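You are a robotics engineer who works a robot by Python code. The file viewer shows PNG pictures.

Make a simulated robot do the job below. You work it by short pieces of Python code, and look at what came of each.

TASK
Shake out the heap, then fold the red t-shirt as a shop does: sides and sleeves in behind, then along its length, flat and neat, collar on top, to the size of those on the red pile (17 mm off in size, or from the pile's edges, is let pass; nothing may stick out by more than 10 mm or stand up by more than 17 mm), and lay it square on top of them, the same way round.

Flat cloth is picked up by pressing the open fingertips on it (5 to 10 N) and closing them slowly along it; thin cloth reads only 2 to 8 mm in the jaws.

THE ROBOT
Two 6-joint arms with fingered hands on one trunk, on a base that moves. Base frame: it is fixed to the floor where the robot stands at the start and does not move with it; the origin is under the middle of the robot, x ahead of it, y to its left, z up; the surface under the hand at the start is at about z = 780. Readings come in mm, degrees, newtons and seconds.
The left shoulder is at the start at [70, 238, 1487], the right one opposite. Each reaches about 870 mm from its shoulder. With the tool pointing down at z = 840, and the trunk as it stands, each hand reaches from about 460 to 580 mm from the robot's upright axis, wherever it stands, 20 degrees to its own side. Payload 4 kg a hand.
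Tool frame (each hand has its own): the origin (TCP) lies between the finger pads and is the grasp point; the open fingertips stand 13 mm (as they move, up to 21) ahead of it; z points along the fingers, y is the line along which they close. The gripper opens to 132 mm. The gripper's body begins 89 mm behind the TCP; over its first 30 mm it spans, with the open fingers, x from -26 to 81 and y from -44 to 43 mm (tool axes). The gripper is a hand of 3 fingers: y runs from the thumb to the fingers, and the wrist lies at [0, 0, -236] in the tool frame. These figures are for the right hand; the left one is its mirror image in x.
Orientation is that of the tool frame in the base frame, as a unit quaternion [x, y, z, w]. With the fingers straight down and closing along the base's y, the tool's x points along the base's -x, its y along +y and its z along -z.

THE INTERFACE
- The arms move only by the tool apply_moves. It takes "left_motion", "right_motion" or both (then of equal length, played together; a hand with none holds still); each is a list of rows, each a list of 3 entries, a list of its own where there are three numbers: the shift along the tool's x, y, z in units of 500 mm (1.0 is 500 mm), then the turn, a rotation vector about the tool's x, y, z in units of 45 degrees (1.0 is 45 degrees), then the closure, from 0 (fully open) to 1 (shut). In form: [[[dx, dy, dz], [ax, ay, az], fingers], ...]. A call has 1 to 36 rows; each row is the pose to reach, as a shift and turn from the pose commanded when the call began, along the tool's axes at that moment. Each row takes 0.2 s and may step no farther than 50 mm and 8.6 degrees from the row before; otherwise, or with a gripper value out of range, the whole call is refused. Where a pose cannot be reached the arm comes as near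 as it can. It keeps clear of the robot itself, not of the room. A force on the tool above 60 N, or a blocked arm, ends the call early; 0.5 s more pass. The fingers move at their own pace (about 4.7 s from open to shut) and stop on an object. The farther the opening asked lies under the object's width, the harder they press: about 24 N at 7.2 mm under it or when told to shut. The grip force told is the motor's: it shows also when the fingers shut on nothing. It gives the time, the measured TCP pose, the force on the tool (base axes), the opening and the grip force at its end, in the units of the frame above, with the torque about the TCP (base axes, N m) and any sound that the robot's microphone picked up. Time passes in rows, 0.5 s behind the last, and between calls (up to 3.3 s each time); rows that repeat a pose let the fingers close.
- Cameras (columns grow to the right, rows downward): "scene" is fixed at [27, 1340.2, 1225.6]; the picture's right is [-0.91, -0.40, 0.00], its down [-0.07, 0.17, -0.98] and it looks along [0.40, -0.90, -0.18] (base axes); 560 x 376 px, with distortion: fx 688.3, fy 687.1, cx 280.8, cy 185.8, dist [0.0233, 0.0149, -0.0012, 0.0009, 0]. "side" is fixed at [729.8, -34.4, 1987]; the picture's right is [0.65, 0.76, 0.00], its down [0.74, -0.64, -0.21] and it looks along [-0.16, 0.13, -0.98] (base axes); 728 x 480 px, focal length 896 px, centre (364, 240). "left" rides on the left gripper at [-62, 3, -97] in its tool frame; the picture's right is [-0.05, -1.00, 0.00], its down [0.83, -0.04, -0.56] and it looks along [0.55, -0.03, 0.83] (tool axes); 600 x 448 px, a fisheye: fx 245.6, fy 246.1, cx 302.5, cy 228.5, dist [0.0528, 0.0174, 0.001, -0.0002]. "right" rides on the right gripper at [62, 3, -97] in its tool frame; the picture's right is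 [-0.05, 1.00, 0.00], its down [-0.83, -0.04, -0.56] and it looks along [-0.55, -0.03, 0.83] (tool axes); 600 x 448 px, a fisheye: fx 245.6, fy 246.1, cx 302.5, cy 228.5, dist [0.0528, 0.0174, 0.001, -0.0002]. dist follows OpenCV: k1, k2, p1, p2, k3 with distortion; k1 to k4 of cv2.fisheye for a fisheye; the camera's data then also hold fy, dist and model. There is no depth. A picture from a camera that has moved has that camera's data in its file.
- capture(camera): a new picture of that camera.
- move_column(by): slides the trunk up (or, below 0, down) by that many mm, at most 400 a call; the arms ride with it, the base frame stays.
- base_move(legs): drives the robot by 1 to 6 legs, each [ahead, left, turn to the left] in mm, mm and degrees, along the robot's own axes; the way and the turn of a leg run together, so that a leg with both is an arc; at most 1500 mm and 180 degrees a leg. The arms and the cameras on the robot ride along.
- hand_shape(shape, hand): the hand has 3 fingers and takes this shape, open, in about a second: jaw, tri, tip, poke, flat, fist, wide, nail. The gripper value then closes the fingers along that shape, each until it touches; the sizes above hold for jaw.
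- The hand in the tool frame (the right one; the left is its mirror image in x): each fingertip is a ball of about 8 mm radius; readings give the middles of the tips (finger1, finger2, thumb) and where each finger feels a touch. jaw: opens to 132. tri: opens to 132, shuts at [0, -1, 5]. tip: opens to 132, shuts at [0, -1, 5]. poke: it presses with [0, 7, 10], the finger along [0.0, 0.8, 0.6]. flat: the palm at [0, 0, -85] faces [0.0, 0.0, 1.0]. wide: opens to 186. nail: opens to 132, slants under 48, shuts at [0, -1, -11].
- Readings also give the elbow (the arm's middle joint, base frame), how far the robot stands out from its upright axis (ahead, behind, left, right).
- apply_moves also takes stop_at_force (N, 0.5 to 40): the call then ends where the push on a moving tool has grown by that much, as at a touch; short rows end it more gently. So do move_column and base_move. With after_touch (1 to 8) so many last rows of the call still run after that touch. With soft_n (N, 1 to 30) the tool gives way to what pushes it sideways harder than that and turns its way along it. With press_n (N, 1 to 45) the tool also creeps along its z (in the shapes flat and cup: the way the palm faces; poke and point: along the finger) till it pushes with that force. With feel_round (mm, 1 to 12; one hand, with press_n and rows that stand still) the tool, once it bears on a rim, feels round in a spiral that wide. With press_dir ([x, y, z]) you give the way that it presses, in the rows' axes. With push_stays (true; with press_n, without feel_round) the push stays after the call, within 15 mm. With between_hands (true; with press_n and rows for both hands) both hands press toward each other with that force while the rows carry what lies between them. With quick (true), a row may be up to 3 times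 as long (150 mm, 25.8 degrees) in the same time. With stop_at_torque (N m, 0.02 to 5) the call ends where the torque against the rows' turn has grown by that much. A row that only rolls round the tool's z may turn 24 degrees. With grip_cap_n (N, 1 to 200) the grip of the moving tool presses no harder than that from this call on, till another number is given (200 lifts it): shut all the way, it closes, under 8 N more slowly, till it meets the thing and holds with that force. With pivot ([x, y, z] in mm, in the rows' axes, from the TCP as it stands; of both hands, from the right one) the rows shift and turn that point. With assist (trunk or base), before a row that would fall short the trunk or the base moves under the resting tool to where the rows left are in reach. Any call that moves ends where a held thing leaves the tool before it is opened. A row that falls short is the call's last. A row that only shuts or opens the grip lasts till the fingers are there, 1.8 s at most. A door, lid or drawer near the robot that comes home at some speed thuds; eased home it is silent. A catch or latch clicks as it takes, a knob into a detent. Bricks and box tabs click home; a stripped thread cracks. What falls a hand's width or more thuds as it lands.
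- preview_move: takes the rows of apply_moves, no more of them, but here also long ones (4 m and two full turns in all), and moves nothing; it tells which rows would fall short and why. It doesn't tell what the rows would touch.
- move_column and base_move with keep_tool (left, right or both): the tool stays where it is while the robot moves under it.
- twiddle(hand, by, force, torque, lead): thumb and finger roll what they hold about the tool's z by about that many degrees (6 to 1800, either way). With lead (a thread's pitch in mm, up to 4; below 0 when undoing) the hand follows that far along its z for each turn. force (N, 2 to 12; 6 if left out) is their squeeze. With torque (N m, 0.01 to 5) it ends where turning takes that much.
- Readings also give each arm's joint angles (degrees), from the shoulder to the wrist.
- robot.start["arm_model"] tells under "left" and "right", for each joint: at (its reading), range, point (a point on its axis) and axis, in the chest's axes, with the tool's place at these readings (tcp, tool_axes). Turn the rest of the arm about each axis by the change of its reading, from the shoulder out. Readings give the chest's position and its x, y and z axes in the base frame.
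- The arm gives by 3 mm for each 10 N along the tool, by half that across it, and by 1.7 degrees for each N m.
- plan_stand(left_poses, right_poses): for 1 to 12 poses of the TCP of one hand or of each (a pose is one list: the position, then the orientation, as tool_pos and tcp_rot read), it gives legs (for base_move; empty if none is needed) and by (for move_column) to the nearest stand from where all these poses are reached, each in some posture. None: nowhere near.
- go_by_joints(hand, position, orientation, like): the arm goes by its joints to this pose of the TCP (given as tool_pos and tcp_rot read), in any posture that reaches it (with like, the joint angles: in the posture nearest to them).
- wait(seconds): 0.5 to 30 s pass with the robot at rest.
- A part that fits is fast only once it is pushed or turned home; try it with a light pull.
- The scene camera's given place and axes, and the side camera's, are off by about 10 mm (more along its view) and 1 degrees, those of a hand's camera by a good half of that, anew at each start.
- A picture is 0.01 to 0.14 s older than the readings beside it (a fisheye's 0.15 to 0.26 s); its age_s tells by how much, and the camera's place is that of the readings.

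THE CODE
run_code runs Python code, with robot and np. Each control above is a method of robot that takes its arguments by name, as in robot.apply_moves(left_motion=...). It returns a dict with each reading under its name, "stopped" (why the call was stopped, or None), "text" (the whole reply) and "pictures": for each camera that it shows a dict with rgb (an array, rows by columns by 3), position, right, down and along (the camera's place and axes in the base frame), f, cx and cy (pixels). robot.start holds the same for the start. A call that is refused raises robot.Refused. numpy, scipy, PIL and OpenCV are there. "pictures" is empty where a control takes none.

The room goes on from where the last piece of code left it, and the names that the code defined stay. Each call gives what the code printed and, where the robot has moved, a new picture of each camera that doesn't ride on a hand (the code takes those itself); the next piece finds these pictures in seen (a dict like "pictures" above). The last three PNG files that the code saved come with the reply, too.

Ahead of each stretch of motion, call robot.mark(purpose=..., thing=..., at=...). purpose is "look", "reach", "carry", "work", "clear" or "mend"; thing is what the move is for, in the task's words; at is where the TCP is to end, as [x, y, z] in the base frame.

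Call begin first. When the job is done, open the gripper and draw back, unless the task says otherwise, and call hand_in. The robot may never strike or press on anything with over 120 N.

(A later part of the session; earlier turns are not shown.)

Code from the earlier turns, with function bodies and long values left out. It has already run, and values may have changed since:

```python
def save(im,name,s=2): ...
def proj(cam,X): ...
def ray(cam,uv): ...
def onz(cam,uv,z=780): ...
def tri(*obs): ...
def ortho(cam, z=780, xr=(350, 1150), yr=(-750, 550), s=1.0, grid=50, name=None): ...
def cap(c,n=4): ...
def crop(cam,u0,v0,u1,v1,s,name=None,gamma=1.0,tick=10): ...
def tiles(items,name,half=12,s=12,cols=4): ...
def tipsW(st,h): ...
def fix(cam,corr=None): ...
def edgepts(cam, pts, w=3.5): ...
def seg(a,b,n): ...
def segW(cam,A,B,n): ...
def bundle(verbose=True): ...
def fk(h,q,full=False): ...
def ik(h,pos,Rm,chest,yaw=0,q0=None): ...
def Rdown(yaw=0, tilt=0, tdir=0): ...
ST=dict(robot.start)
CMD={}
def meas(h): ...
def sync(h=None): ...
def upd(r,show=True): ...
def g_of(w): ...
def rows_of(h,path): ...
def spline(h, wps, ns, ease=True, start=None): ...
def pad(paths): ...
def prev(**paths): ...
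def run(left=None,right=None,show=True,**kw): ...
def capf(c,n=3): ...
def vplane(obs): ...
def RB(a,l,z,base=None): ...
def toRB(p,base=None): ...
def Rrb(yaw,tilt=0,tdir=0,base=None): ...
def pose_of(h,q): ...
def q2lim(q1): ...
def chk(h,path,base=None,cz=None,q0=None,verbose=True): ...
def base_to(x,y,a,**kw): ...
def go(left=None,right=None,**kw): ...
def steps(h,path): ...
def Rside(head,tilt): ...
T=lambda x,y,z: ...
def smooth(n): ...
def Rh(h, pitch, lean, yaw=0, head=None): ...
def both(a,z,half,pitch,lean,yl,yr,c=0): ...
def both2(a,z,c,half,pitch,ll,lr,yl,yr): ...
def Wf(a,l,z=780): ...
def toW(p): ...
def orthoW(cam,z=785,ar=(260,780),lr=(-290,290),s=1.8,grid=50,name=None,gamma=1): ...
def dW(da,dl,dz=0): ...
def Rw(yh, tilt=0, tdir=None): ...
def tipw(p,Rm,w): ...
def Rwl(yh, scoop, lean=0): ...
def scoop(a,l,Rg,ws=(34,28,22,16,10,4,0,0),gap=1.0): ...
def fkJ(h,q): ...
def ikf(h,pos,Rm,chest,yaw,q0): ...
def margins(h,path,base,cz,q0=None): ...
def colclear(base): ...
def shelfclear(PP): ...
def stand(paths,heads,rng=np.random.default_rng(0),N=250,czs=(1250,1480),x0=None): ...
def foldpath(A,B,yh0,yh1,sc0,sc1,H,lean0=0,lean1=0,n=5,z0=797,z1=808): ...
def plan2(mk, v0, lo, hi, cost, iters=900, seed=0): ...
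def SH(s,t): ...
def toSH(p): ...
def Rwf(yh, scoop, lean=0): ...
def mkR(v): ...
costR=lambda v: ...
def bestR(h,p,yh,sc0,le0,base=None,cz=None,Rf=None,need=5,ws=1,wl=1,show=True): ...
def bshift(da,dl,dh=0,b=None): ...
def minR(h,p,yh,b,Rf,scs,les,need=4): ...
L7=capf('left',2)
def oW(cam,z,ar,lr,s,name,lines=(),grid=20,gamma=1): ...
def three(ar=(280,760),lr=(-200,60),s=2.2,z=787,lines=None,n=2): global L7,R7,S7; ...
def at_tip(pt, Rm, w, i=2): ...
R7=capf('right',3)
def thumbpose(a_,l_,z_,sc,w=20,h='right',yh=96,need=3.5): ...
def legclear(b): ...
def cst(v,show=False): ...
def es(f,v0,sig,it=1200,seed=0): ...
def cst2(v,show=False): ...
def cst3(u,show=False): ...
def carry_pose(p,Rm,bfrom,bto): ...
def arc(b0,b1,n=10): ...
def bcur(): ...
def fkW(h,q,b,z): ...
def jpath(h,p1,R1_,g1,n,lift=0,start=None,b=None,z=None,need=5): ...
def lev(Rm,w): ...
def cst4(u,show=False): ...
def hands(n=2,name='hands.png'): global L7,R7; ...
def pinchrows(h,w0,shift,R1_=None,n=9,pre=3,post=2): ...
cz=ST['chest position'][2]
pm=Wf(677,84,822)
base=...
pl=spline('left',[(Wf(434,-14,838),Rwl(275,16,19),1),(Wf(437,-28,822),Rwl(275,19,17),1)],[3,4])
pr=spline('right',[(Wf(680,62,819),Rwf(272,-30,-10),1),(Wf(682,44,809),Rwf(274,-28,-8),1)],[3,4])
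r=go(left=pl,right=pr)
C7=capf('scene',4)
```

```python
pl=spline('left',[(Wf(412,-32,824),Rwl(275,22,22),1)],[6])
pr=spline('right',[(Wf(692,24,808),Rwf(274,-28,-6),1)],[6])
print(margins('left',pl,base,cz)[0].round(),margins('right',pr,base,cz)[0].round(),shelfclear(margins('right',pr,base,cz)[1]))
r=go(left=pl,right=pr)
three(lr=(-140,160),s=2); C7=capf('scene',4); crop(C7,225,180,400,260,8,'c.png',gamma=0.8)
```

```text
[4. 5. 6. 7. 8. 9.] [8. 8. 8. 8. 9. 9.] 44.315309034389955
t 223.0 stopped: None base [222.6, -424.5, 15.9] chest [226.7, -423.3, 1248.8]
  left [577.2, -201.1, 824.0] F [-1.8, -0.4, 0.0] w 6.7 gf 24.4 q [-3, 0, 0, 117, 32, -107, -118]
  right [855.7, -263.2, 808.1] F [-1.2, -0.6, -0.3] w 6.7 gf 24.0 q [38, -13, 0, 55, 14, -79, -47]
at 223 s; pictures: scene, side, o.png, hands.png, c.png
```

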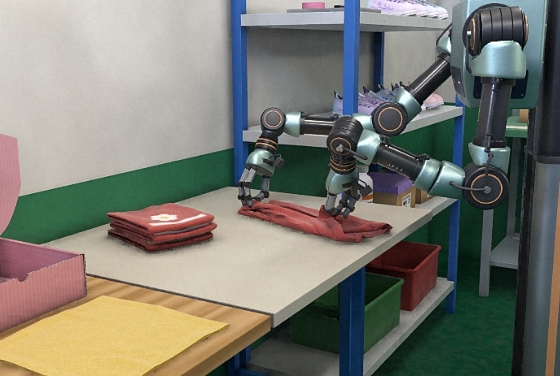

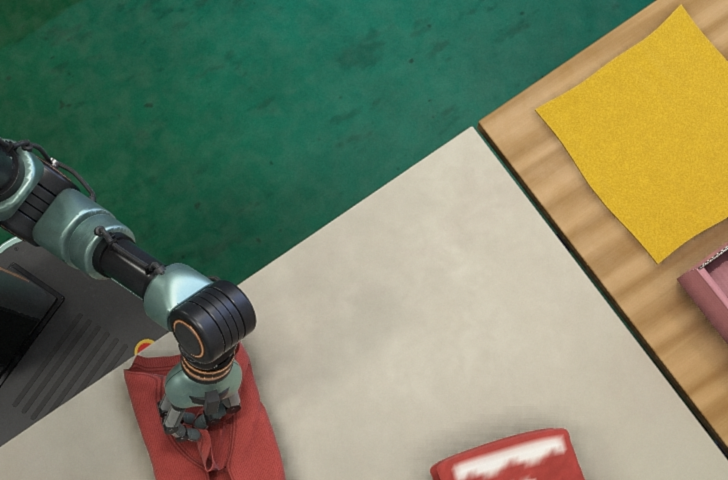

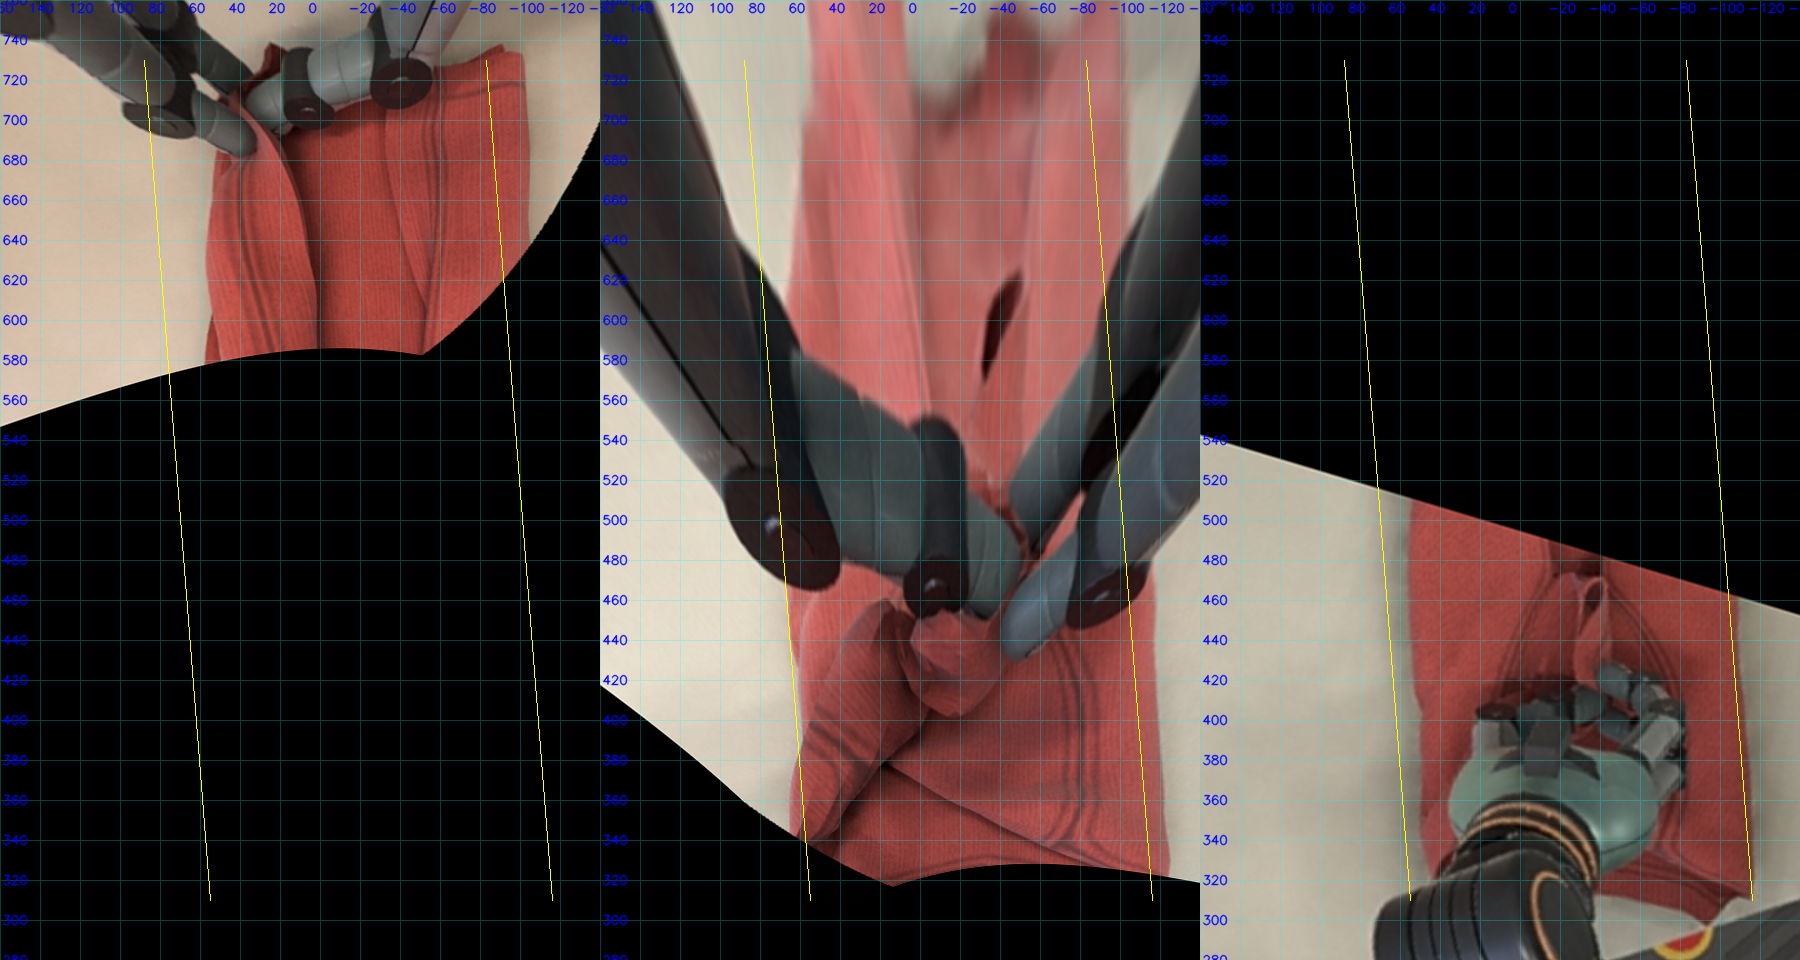

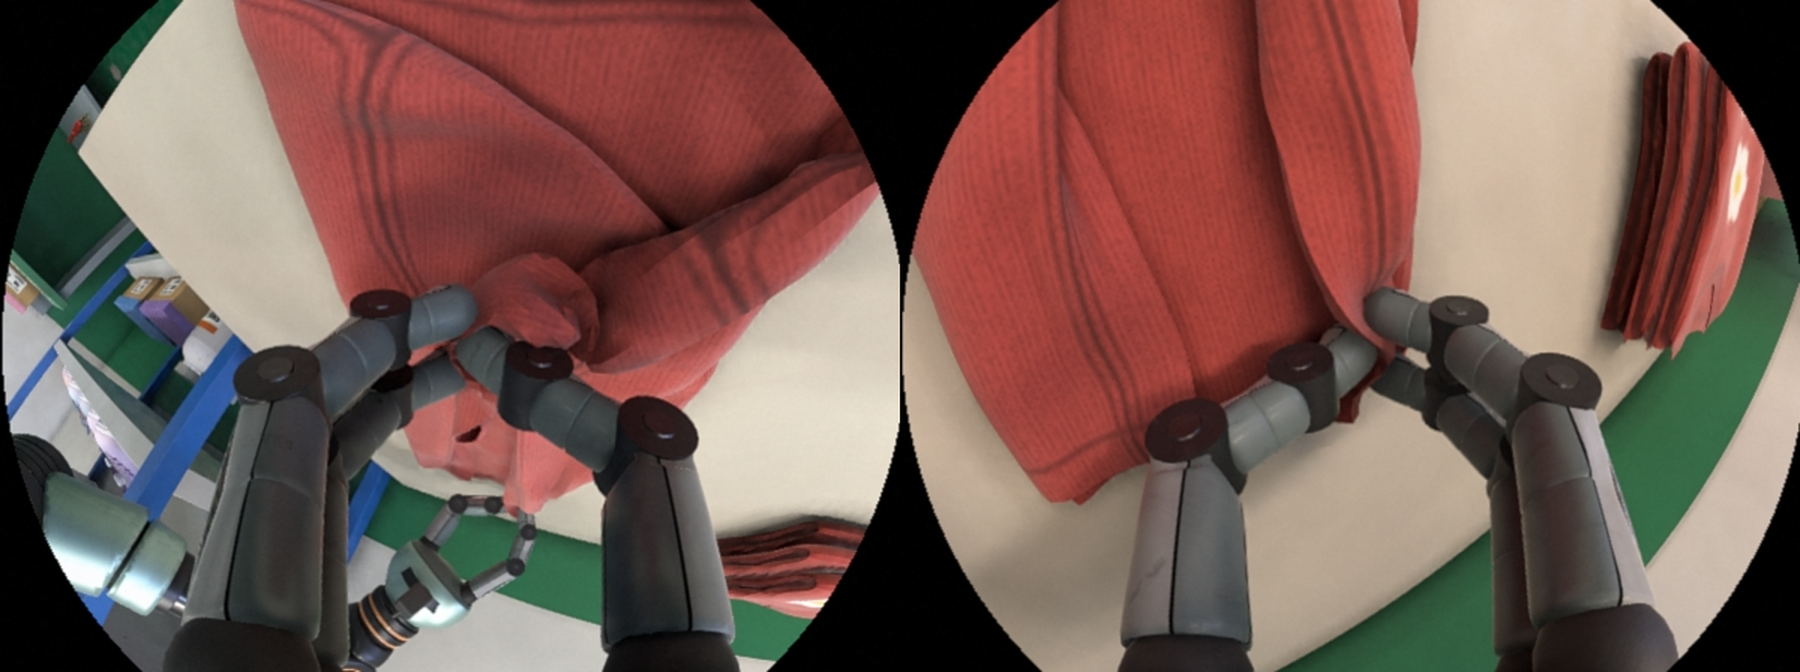

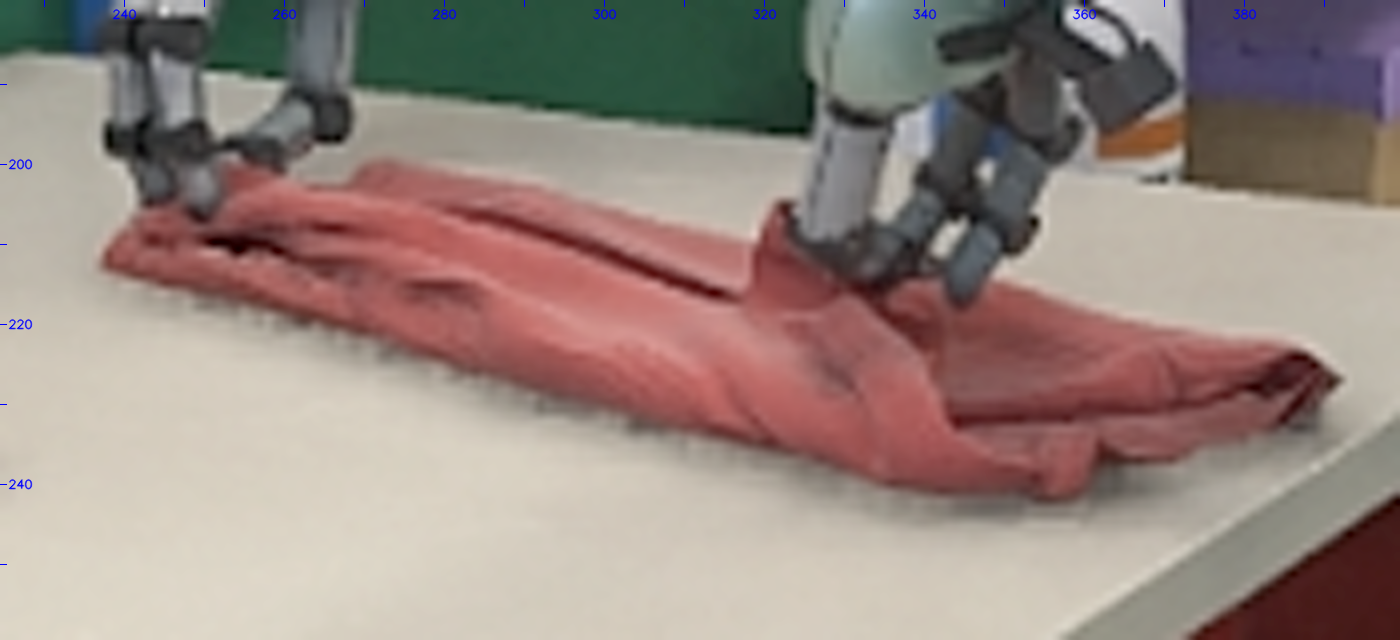

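```python
pl=spline('left',[(Wf(413,-18,826),Rwl(275,19,22),1)],[7])
pr=spline('right',[(Wf(691,44,817),Rwf(274,-28,-7),1),(Wf(689,62,815),Rwf(274,-28,-9),1)],[4,3])
print(margins('left',pl,base,cz)[0].round(),margins('right',pr,base,cz)[0].round(),shelfclear(margins('right',pr,base,cz)[1]))
r=go(left=pl,right=pr)
def look(lr=(-140,160),s=2,box=(225,180,400,260)):
    global C7
    three(lr=lr,s=s); C7=capf('scene',4); crop(C7,*box,8,'c.png',gamma=0.8)
look()
```

```text
[9. 9. 9. 9. 9. 9. 9.] [ 9.  9.  9. 10. 12. 13. 11.] 45.06727080834153
t 225.0 stopped: None base [222.6, -424.5, 15.9] chest [226.8, -423.3, 1248.8]
  left [583.0, -188.4, 826.3] F [-1.6, -0.6, -0.2] w 6.7 gf 24.0 q [-2, 0, 0, 118, 30, -106, -118]
  right [868.4, -226.3, 815.8] F [-0.9, -0.3, -0.3] w 6.7 gf 23.6 q [49, -14, 0, 38, 17, -73, -46]
at 225 s; pictures: scene, side, o.png, hands.png, c.png
```

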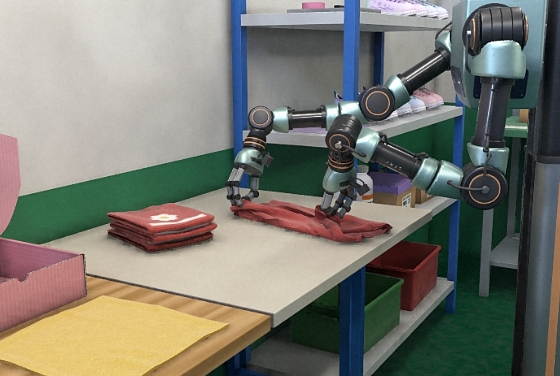

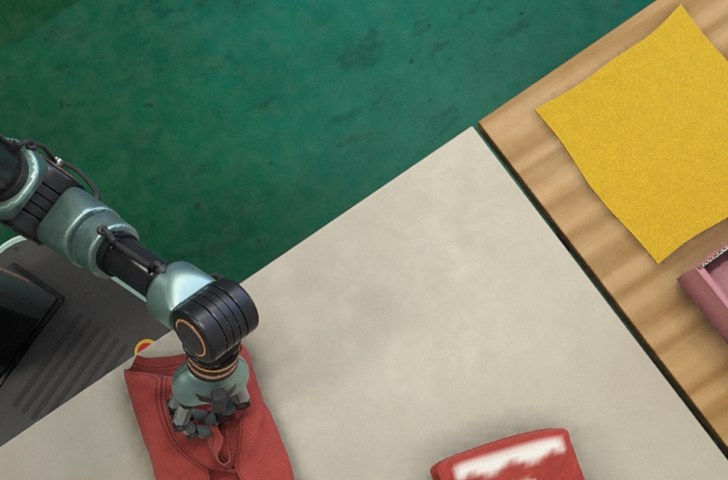

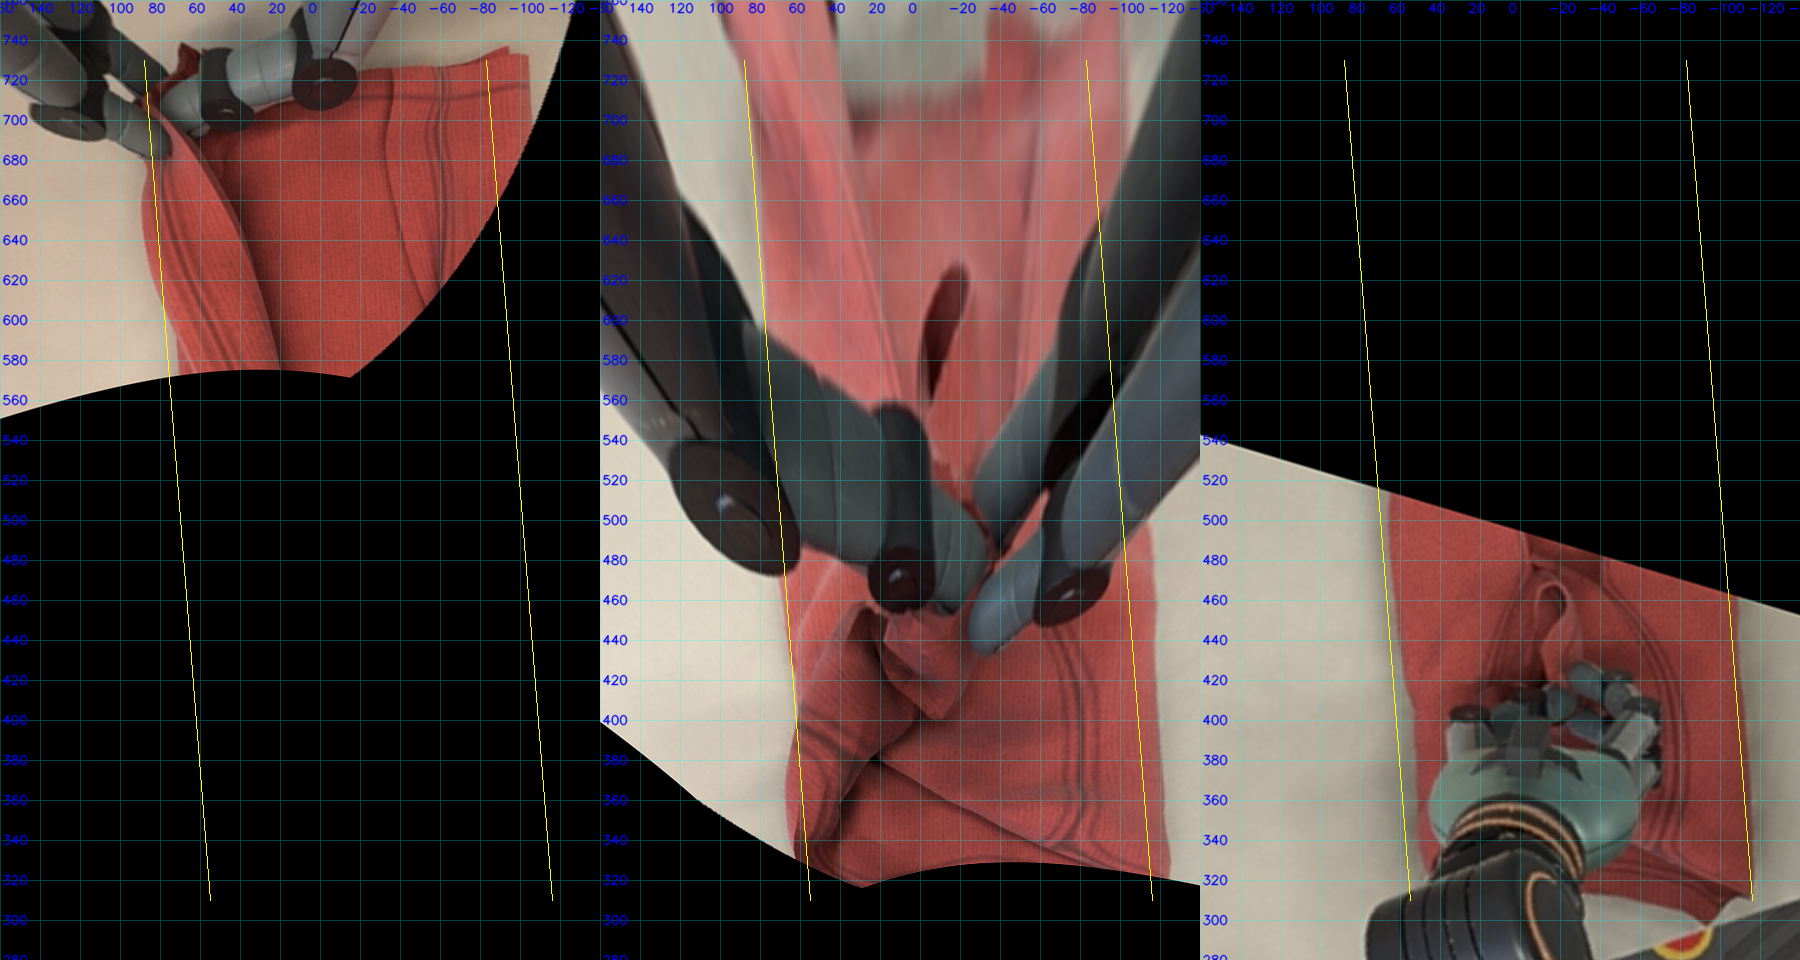

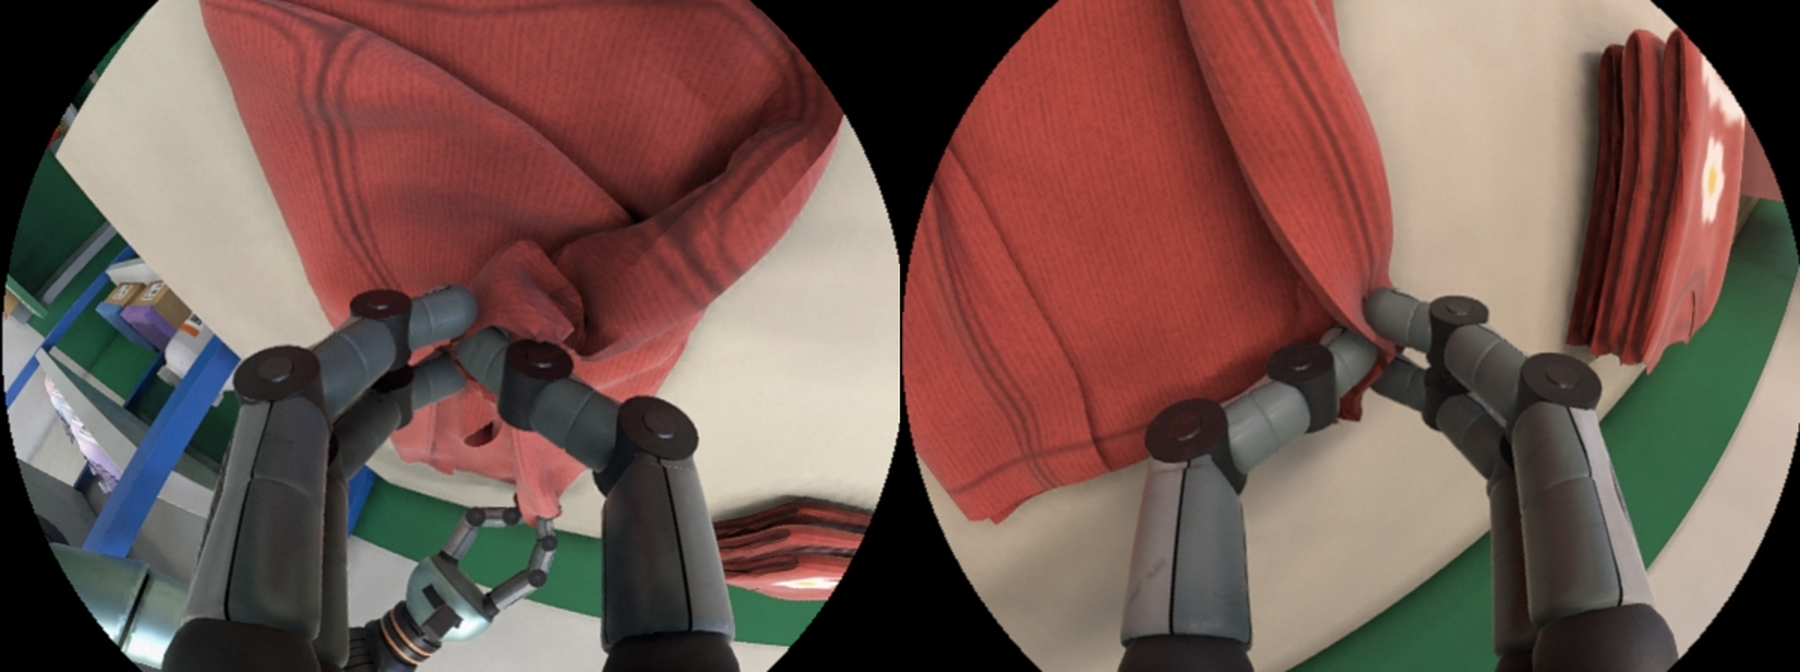

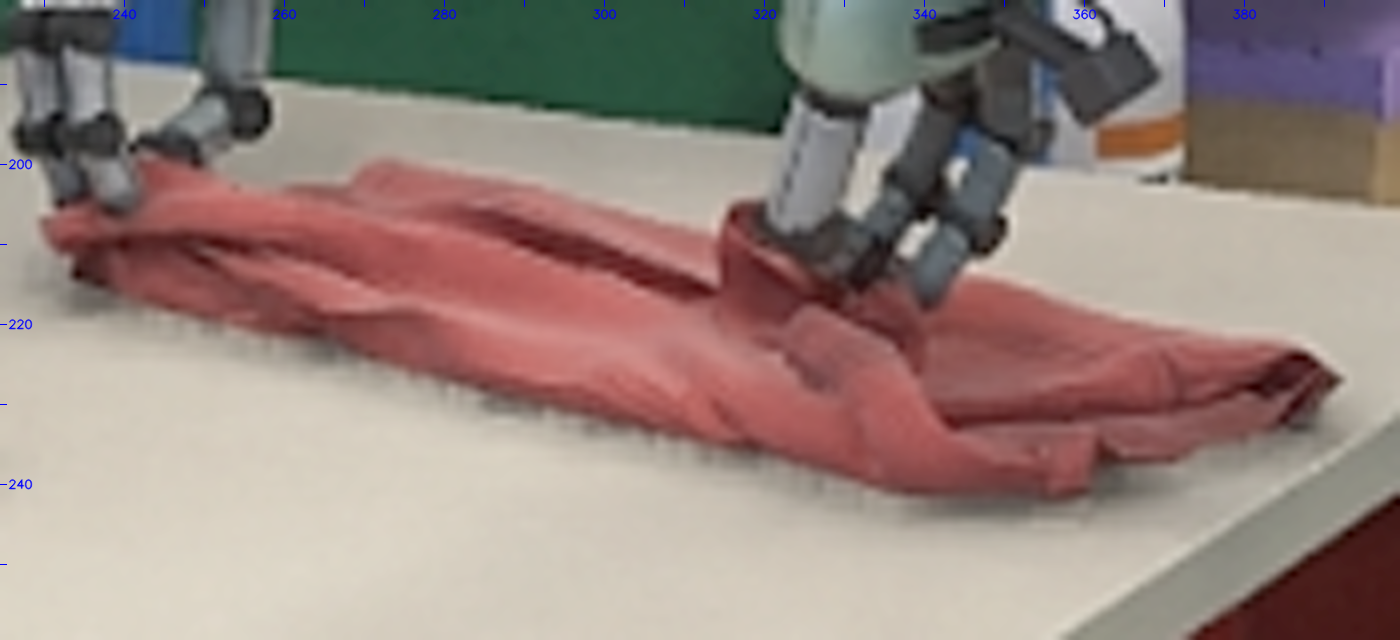

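```python
pl=spline('left',[(Wf(413,-19,820),Rwl(275,19,20),1),(Wf(413,-24,822),Rwl(275,20,20),g_of(20))],[2,5])
pr=spline('right',[(Wf(688,63,808),Rwf(274,-25,-7),1),(Wf(688,55,808),Rwf(274,-24,-7),g_of(18))],[2,5])
print(margins('left',pl,base,cz)[0].round(),margins('right',pr,base,cz)[0].round())
r=go(left=pl,right=pr)
look()
```

```text
[9. 9. 8. 8. 8. 7. 7.] [10.  7.  6.  6.  8.  9. 10.]
t 227.2 stopped: None base [222.6, -424.5, 15.9] chest [226.7, -423.0, 1248.8]
  left [580.8, -194.0, 821.8] F [-1.5, -0.5, 0.2] w 19.7 gf 0.1 q [-2, -2, 0, 117, 27, -108, -118]
  right [864.2, -232.8, 807.8] F [-0.7, -0.2, -0.1] w 18.0 gf 0.1 q [50, -15, 0, 36, 12, -74, -44]
at 228 s; pictures: scene, side, o.png, hands.png, c.png
```

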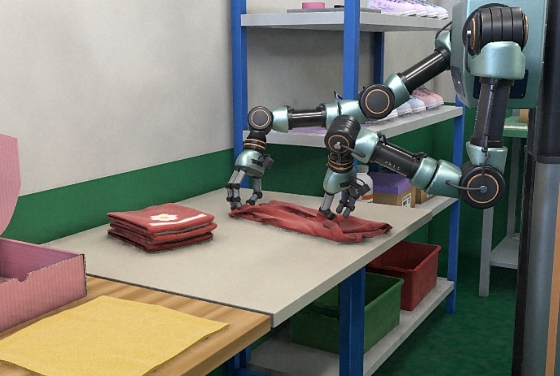

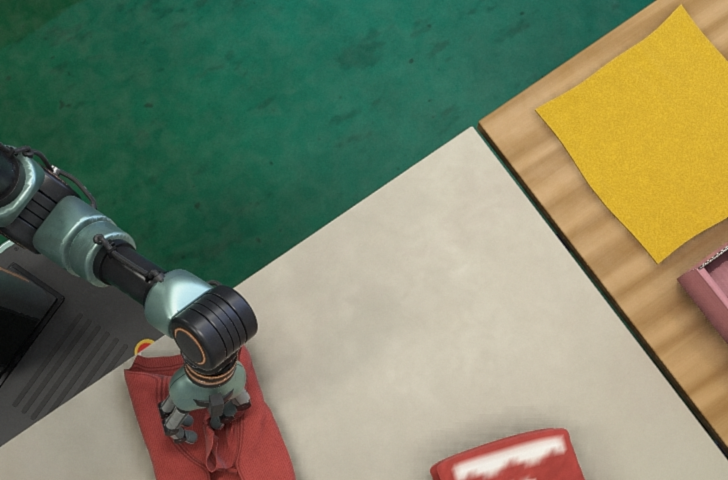

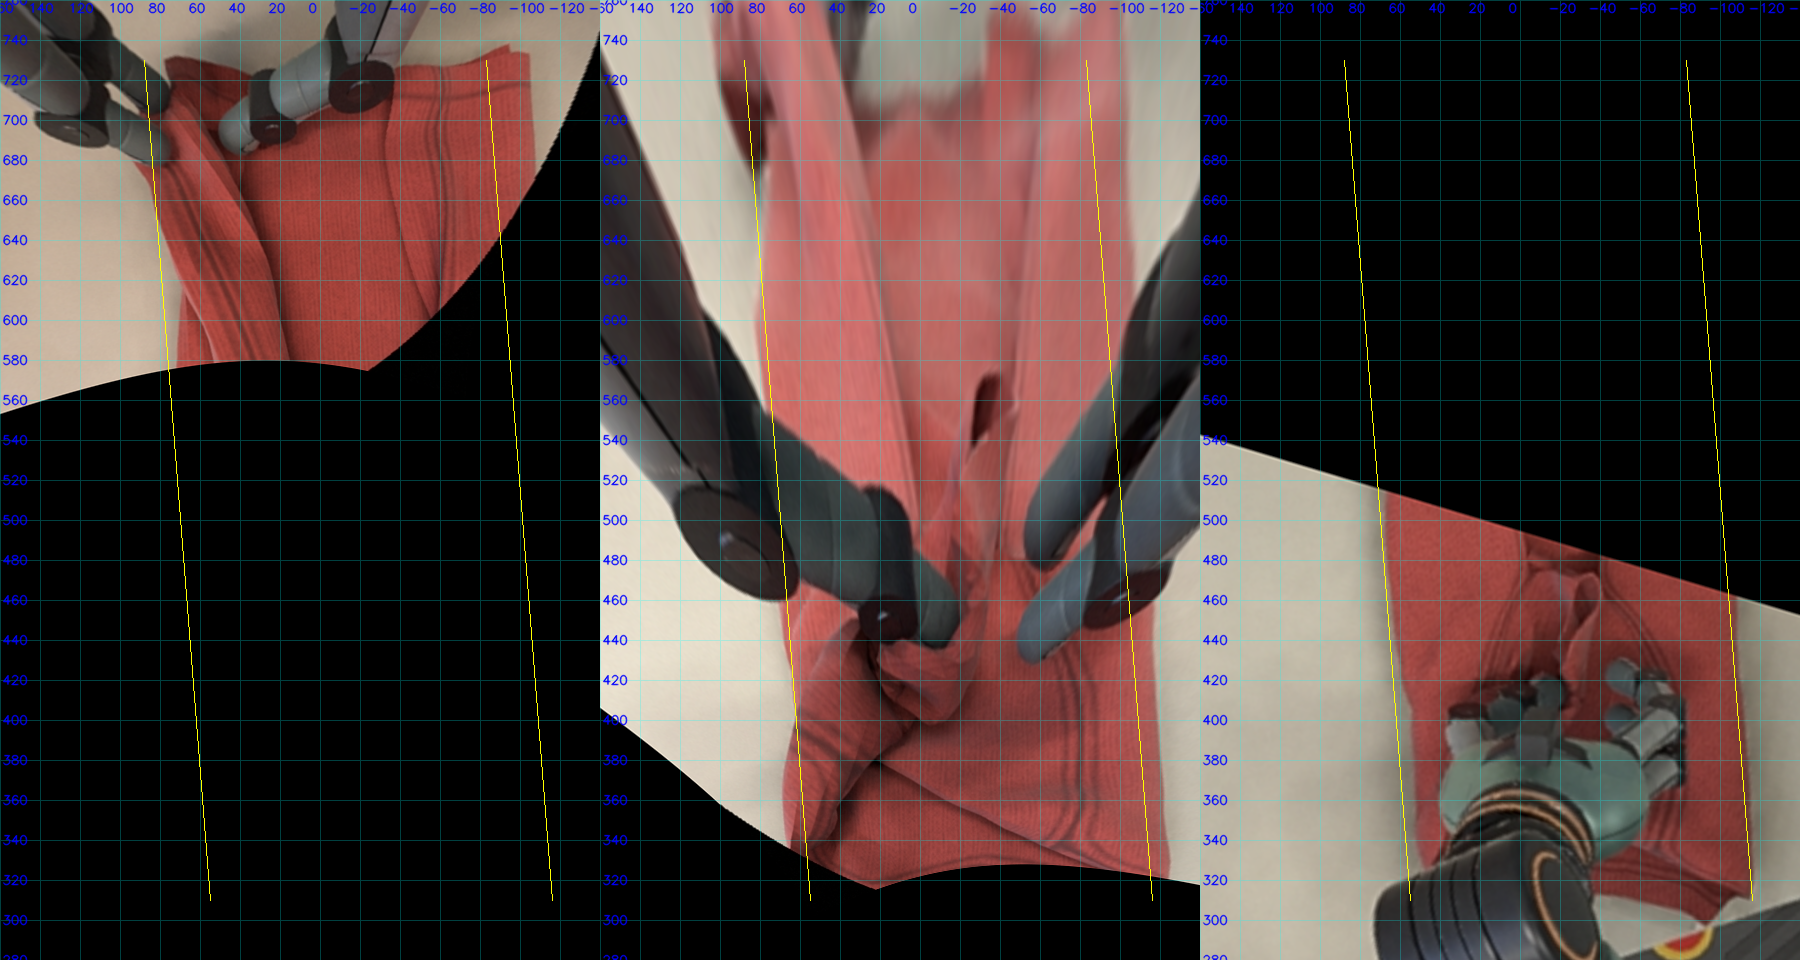

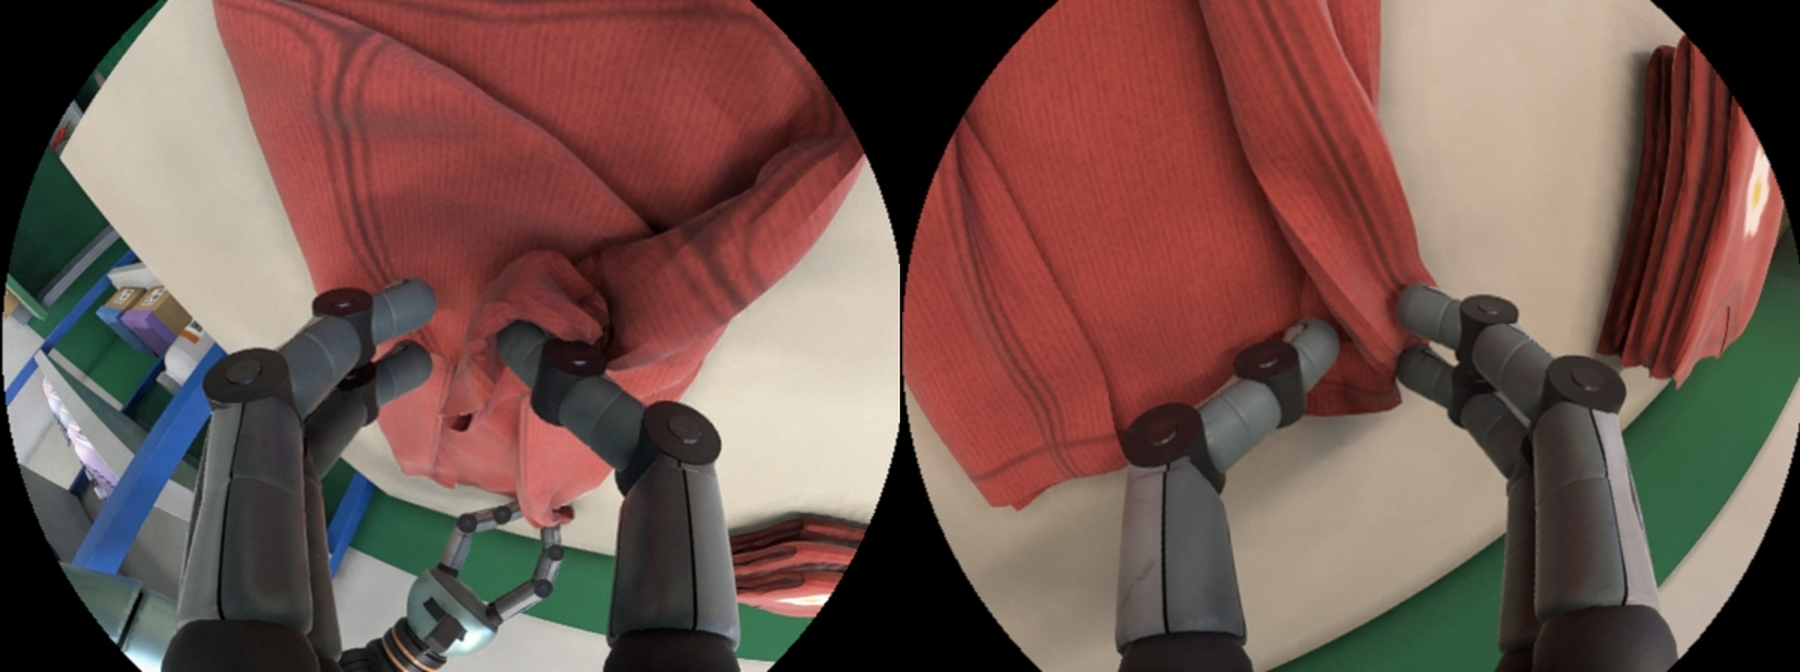

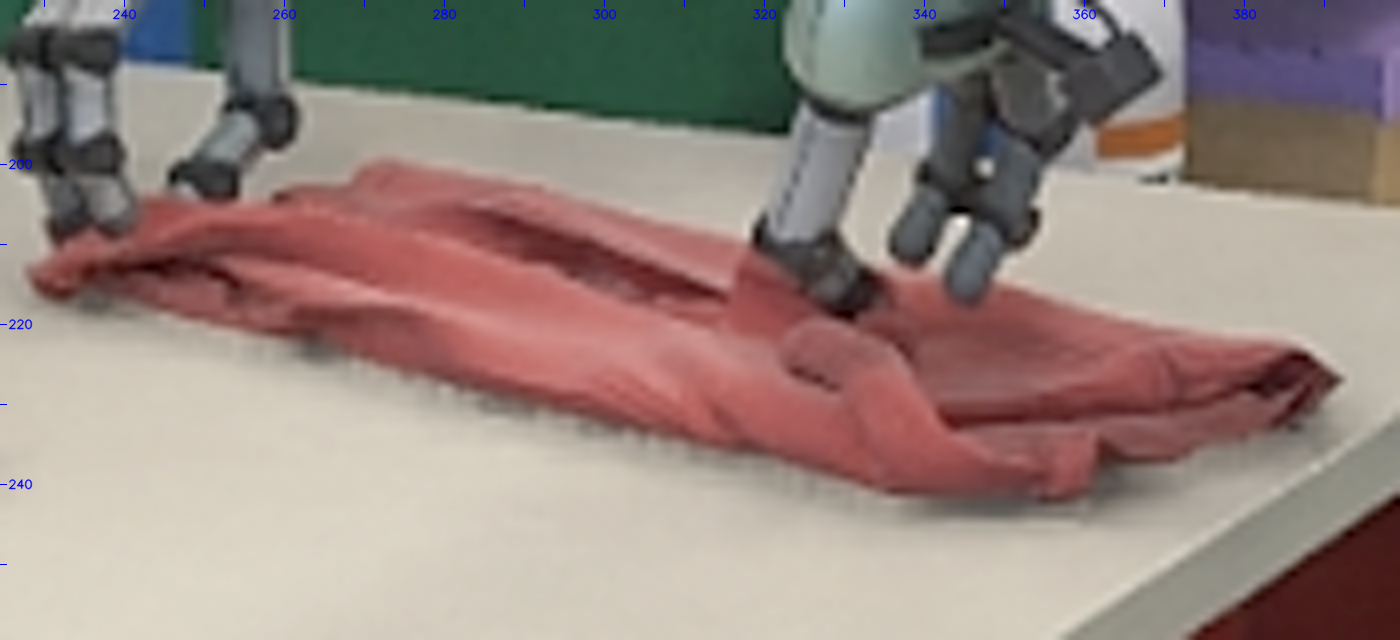

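```python
def thumbL(a_,l_,z_,sc,w=20,yh=275,need=3.5,les=(12,16,20,24,28,32)):
    for s_ in range(sc,64,2):
        for le in les:
            Rm=Rwl(yh,s_,le); p=at_tip(Wf(a_,l_,z_),Rm,w)
            if margins('left',[(p,Rm,1)],base,cz)[0][0]>=need:
                print(s_,le,toW(p).round(),p[2].round()); return (p,Rm,g_of(w))
t=tipw(*CMD['left'],20)[2]; print(toW(t),t[2])
wp=[thumbL(406,-10,807,22),thumbL(404,-45,807,28),thumbL(406,-84,808,36),thumbL(410,-88,842,38)]
robot.mark(purpose='clear',thing='left sleeve of the red t-shirt, stroked flat',at=wp[-1][0].round().tolist())
pl=spline('left',wp,[2,4,4,3])
pr=spline('right',[(Wf(688,45,835),Rwf(274,-26,-8),g_of(20)),(Wf(680,20,875),Rwf(274,-26,-8),g_of(24))],[4,9])
print(margins('left',pl,base,cz)[0].round(),margins('right',pr,base,cz)[0].round(),shelfclear(margins('right',pr,base,cz)[1]))
r=go(left=pl,right=pr)
look()
```

```text
[414.91795502  -7.14581667] 812.7146377103637
22 16 [405. -26.] 817.0
28 20 [401. -60.] 818.0
36 20 [402. -98.] 821.0
38 28 [ 404. -101.] 855.0
[7. 5. 4. 5. 6. 6. 6. 5. 4. 5. 6. 7. 7.] [11. 11. 10. 10.  9.  8.  7.  7.  6.  5.  4.  4.  4.] 51.33927497061484
t 230.6 stopped: None base [222.6, -424.5, 15.9] chest [226.5, -423.4, 1248.8]
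  left [542.0, -261.3, 854.4] F [-1.9, -0.6, -0.3] w 19.7 gf 0.0 q [-8, 0, 0, 120, 49, -108, -117]
  right [842.4, -261.9, 875.2] F [-0.8, -0.2, -0.3] w 22.6 gf 0.0 q [40, -15, 0, 66, 12, -93, -42]
at 231 s; pictures: scene, side, o.png, hands.png, c.png
```

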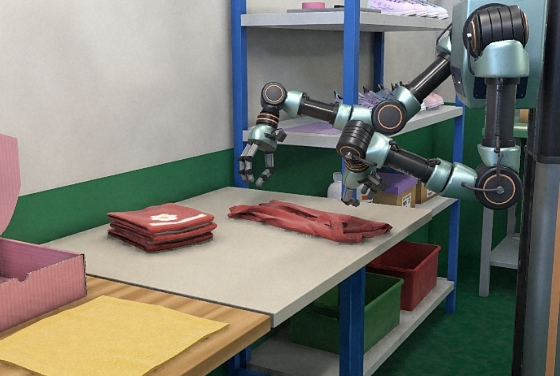

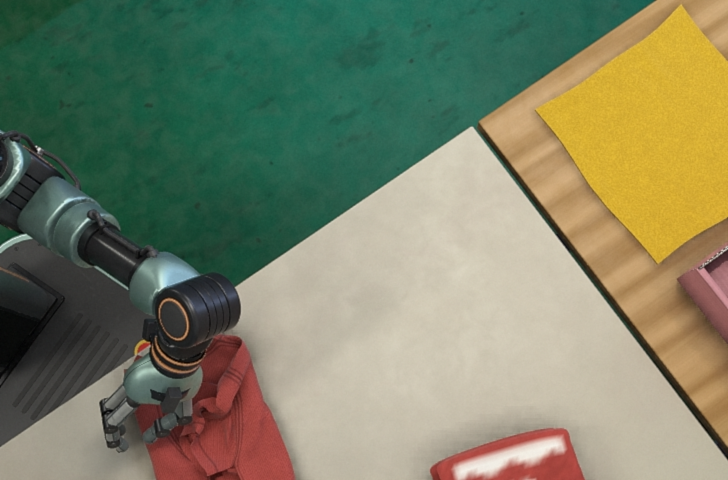

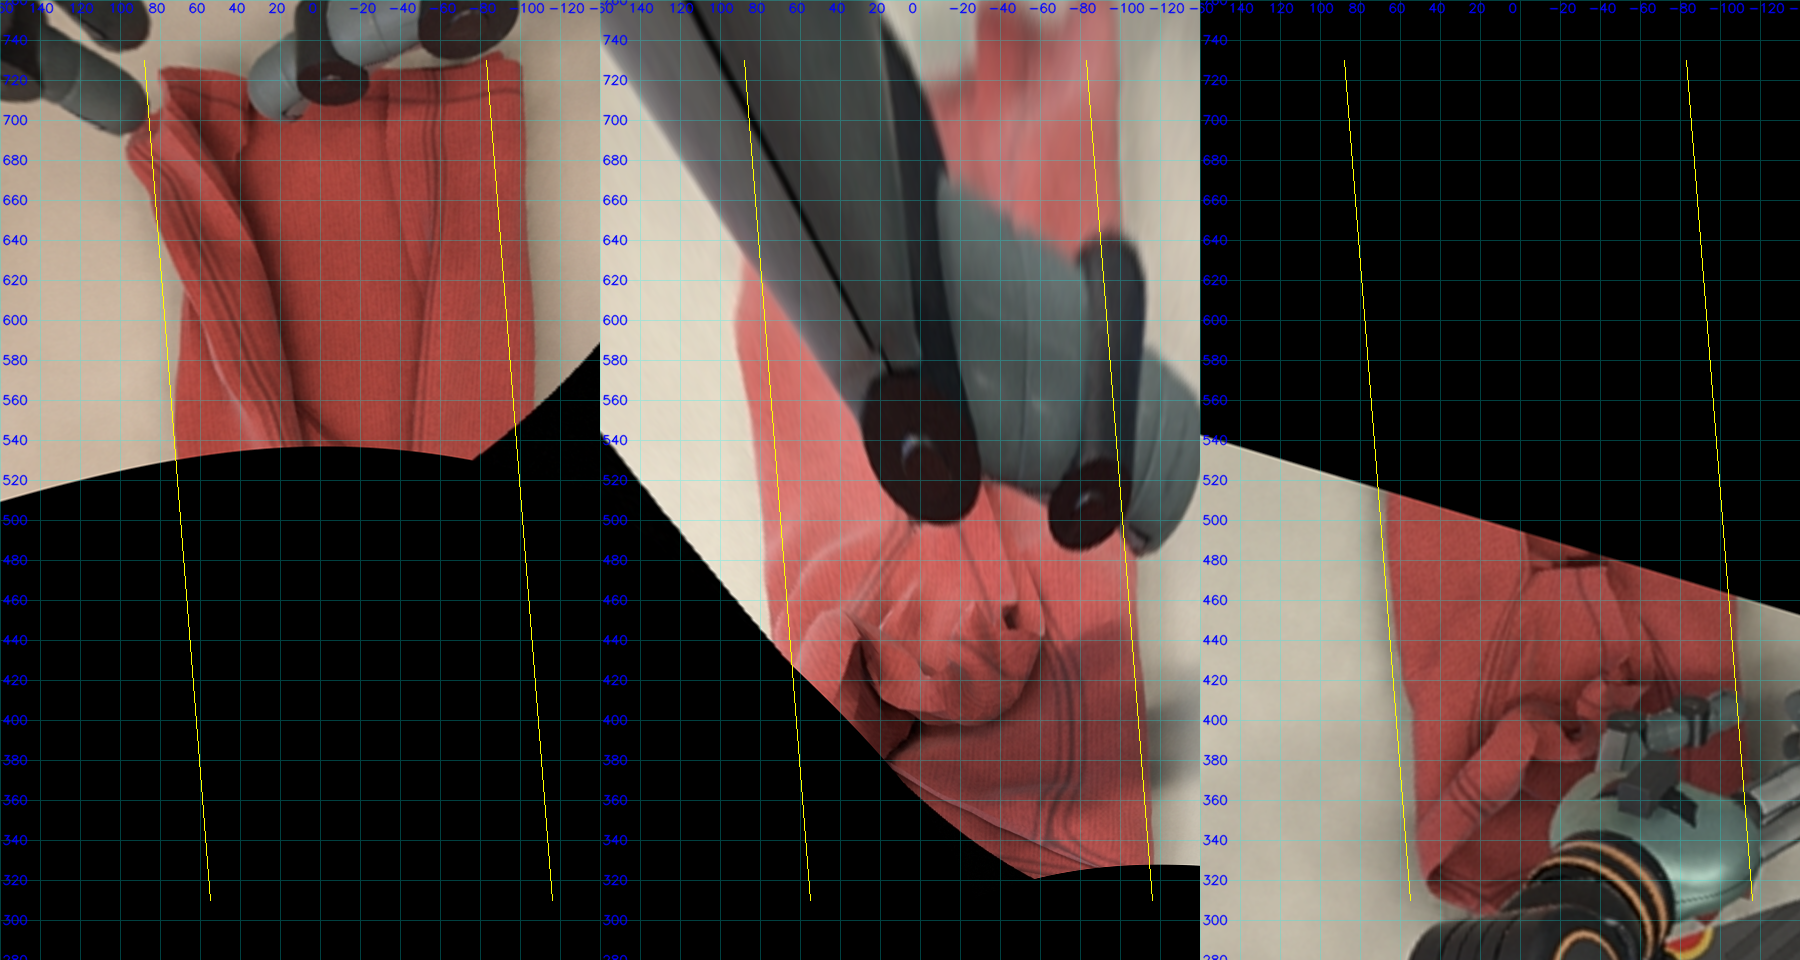

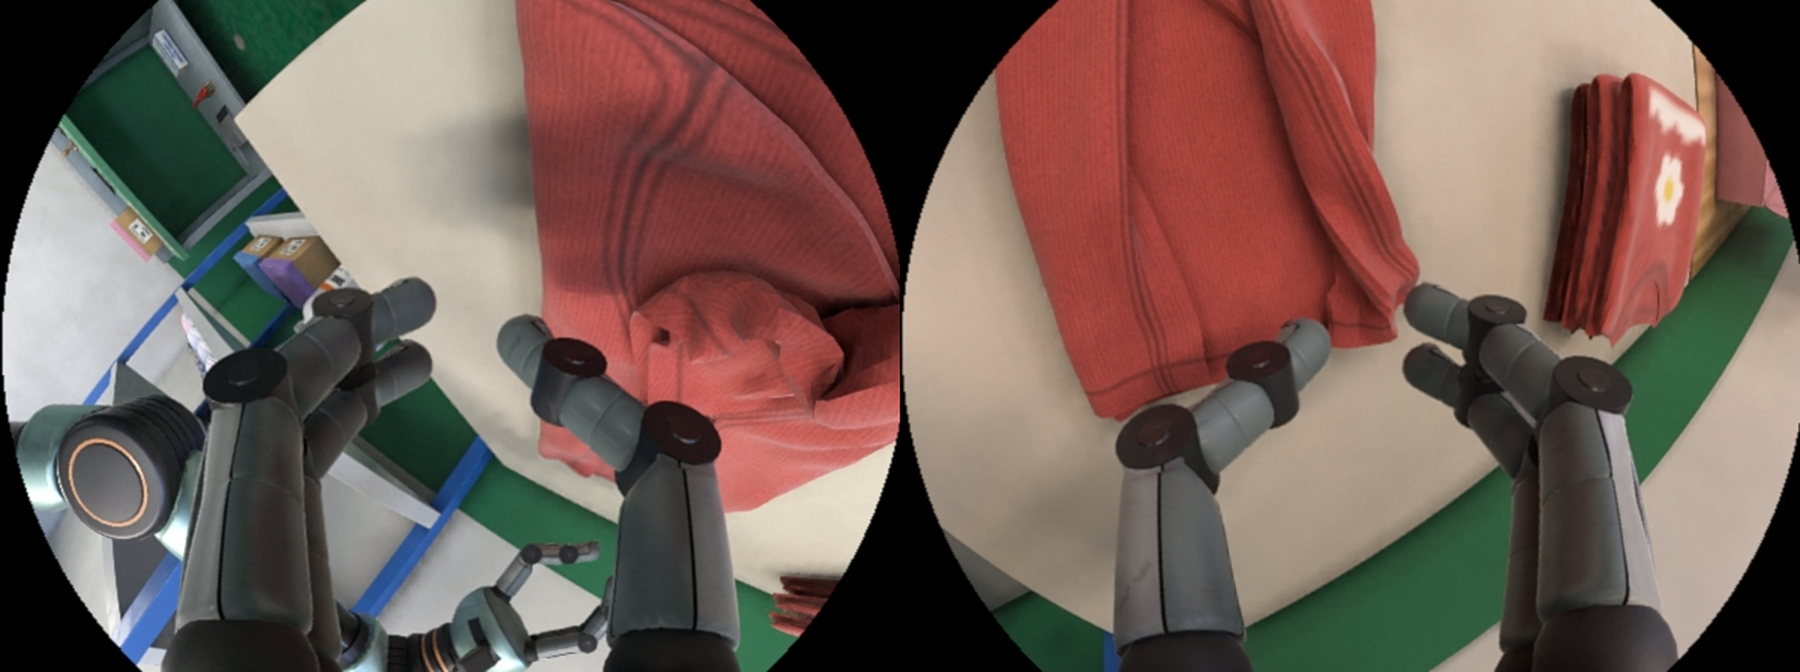

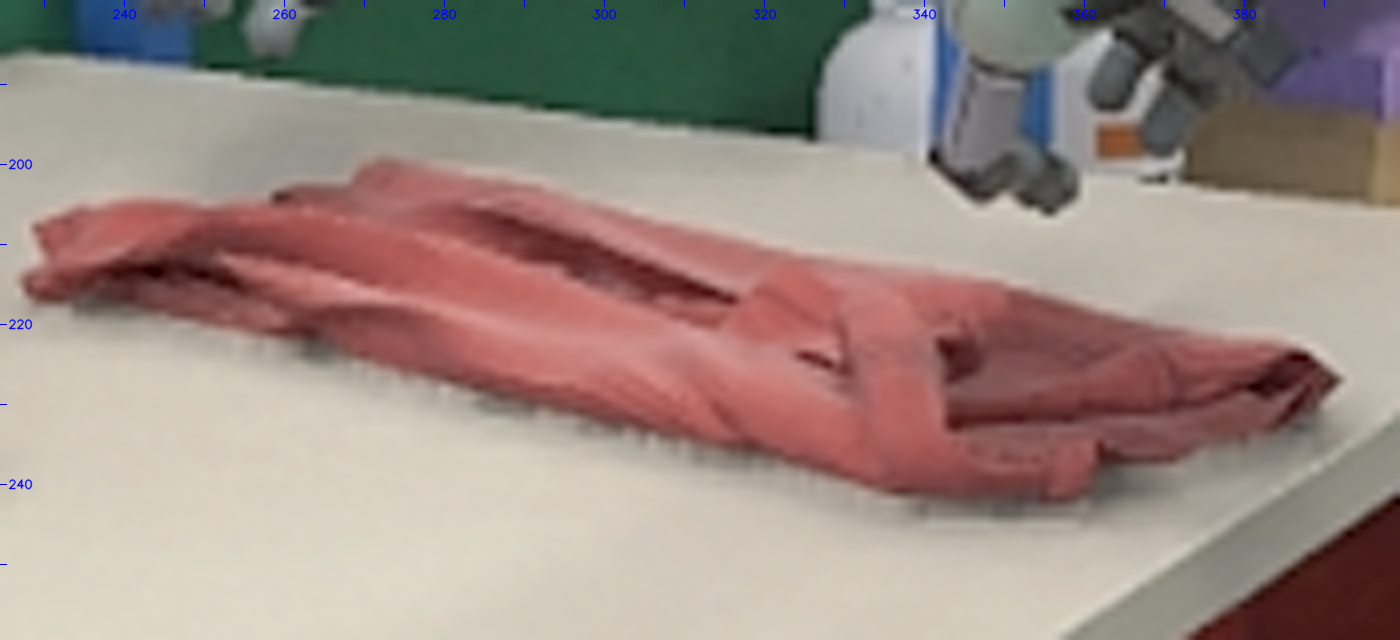

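```python
S7=capf('side',6); R7=capf('right',4); L7=capf('left',4)
crop(S7,150,320,310,480,7,'s.png',gamma=0.8)
crop(R7,200,0,380,260,5,'r.png',gamma=0.8)
crop(L7,400,130,600,340,5,'l.png',gamma=0.8)
```

```text
at 231 s; pictures: s.png, r.png, l.png
```

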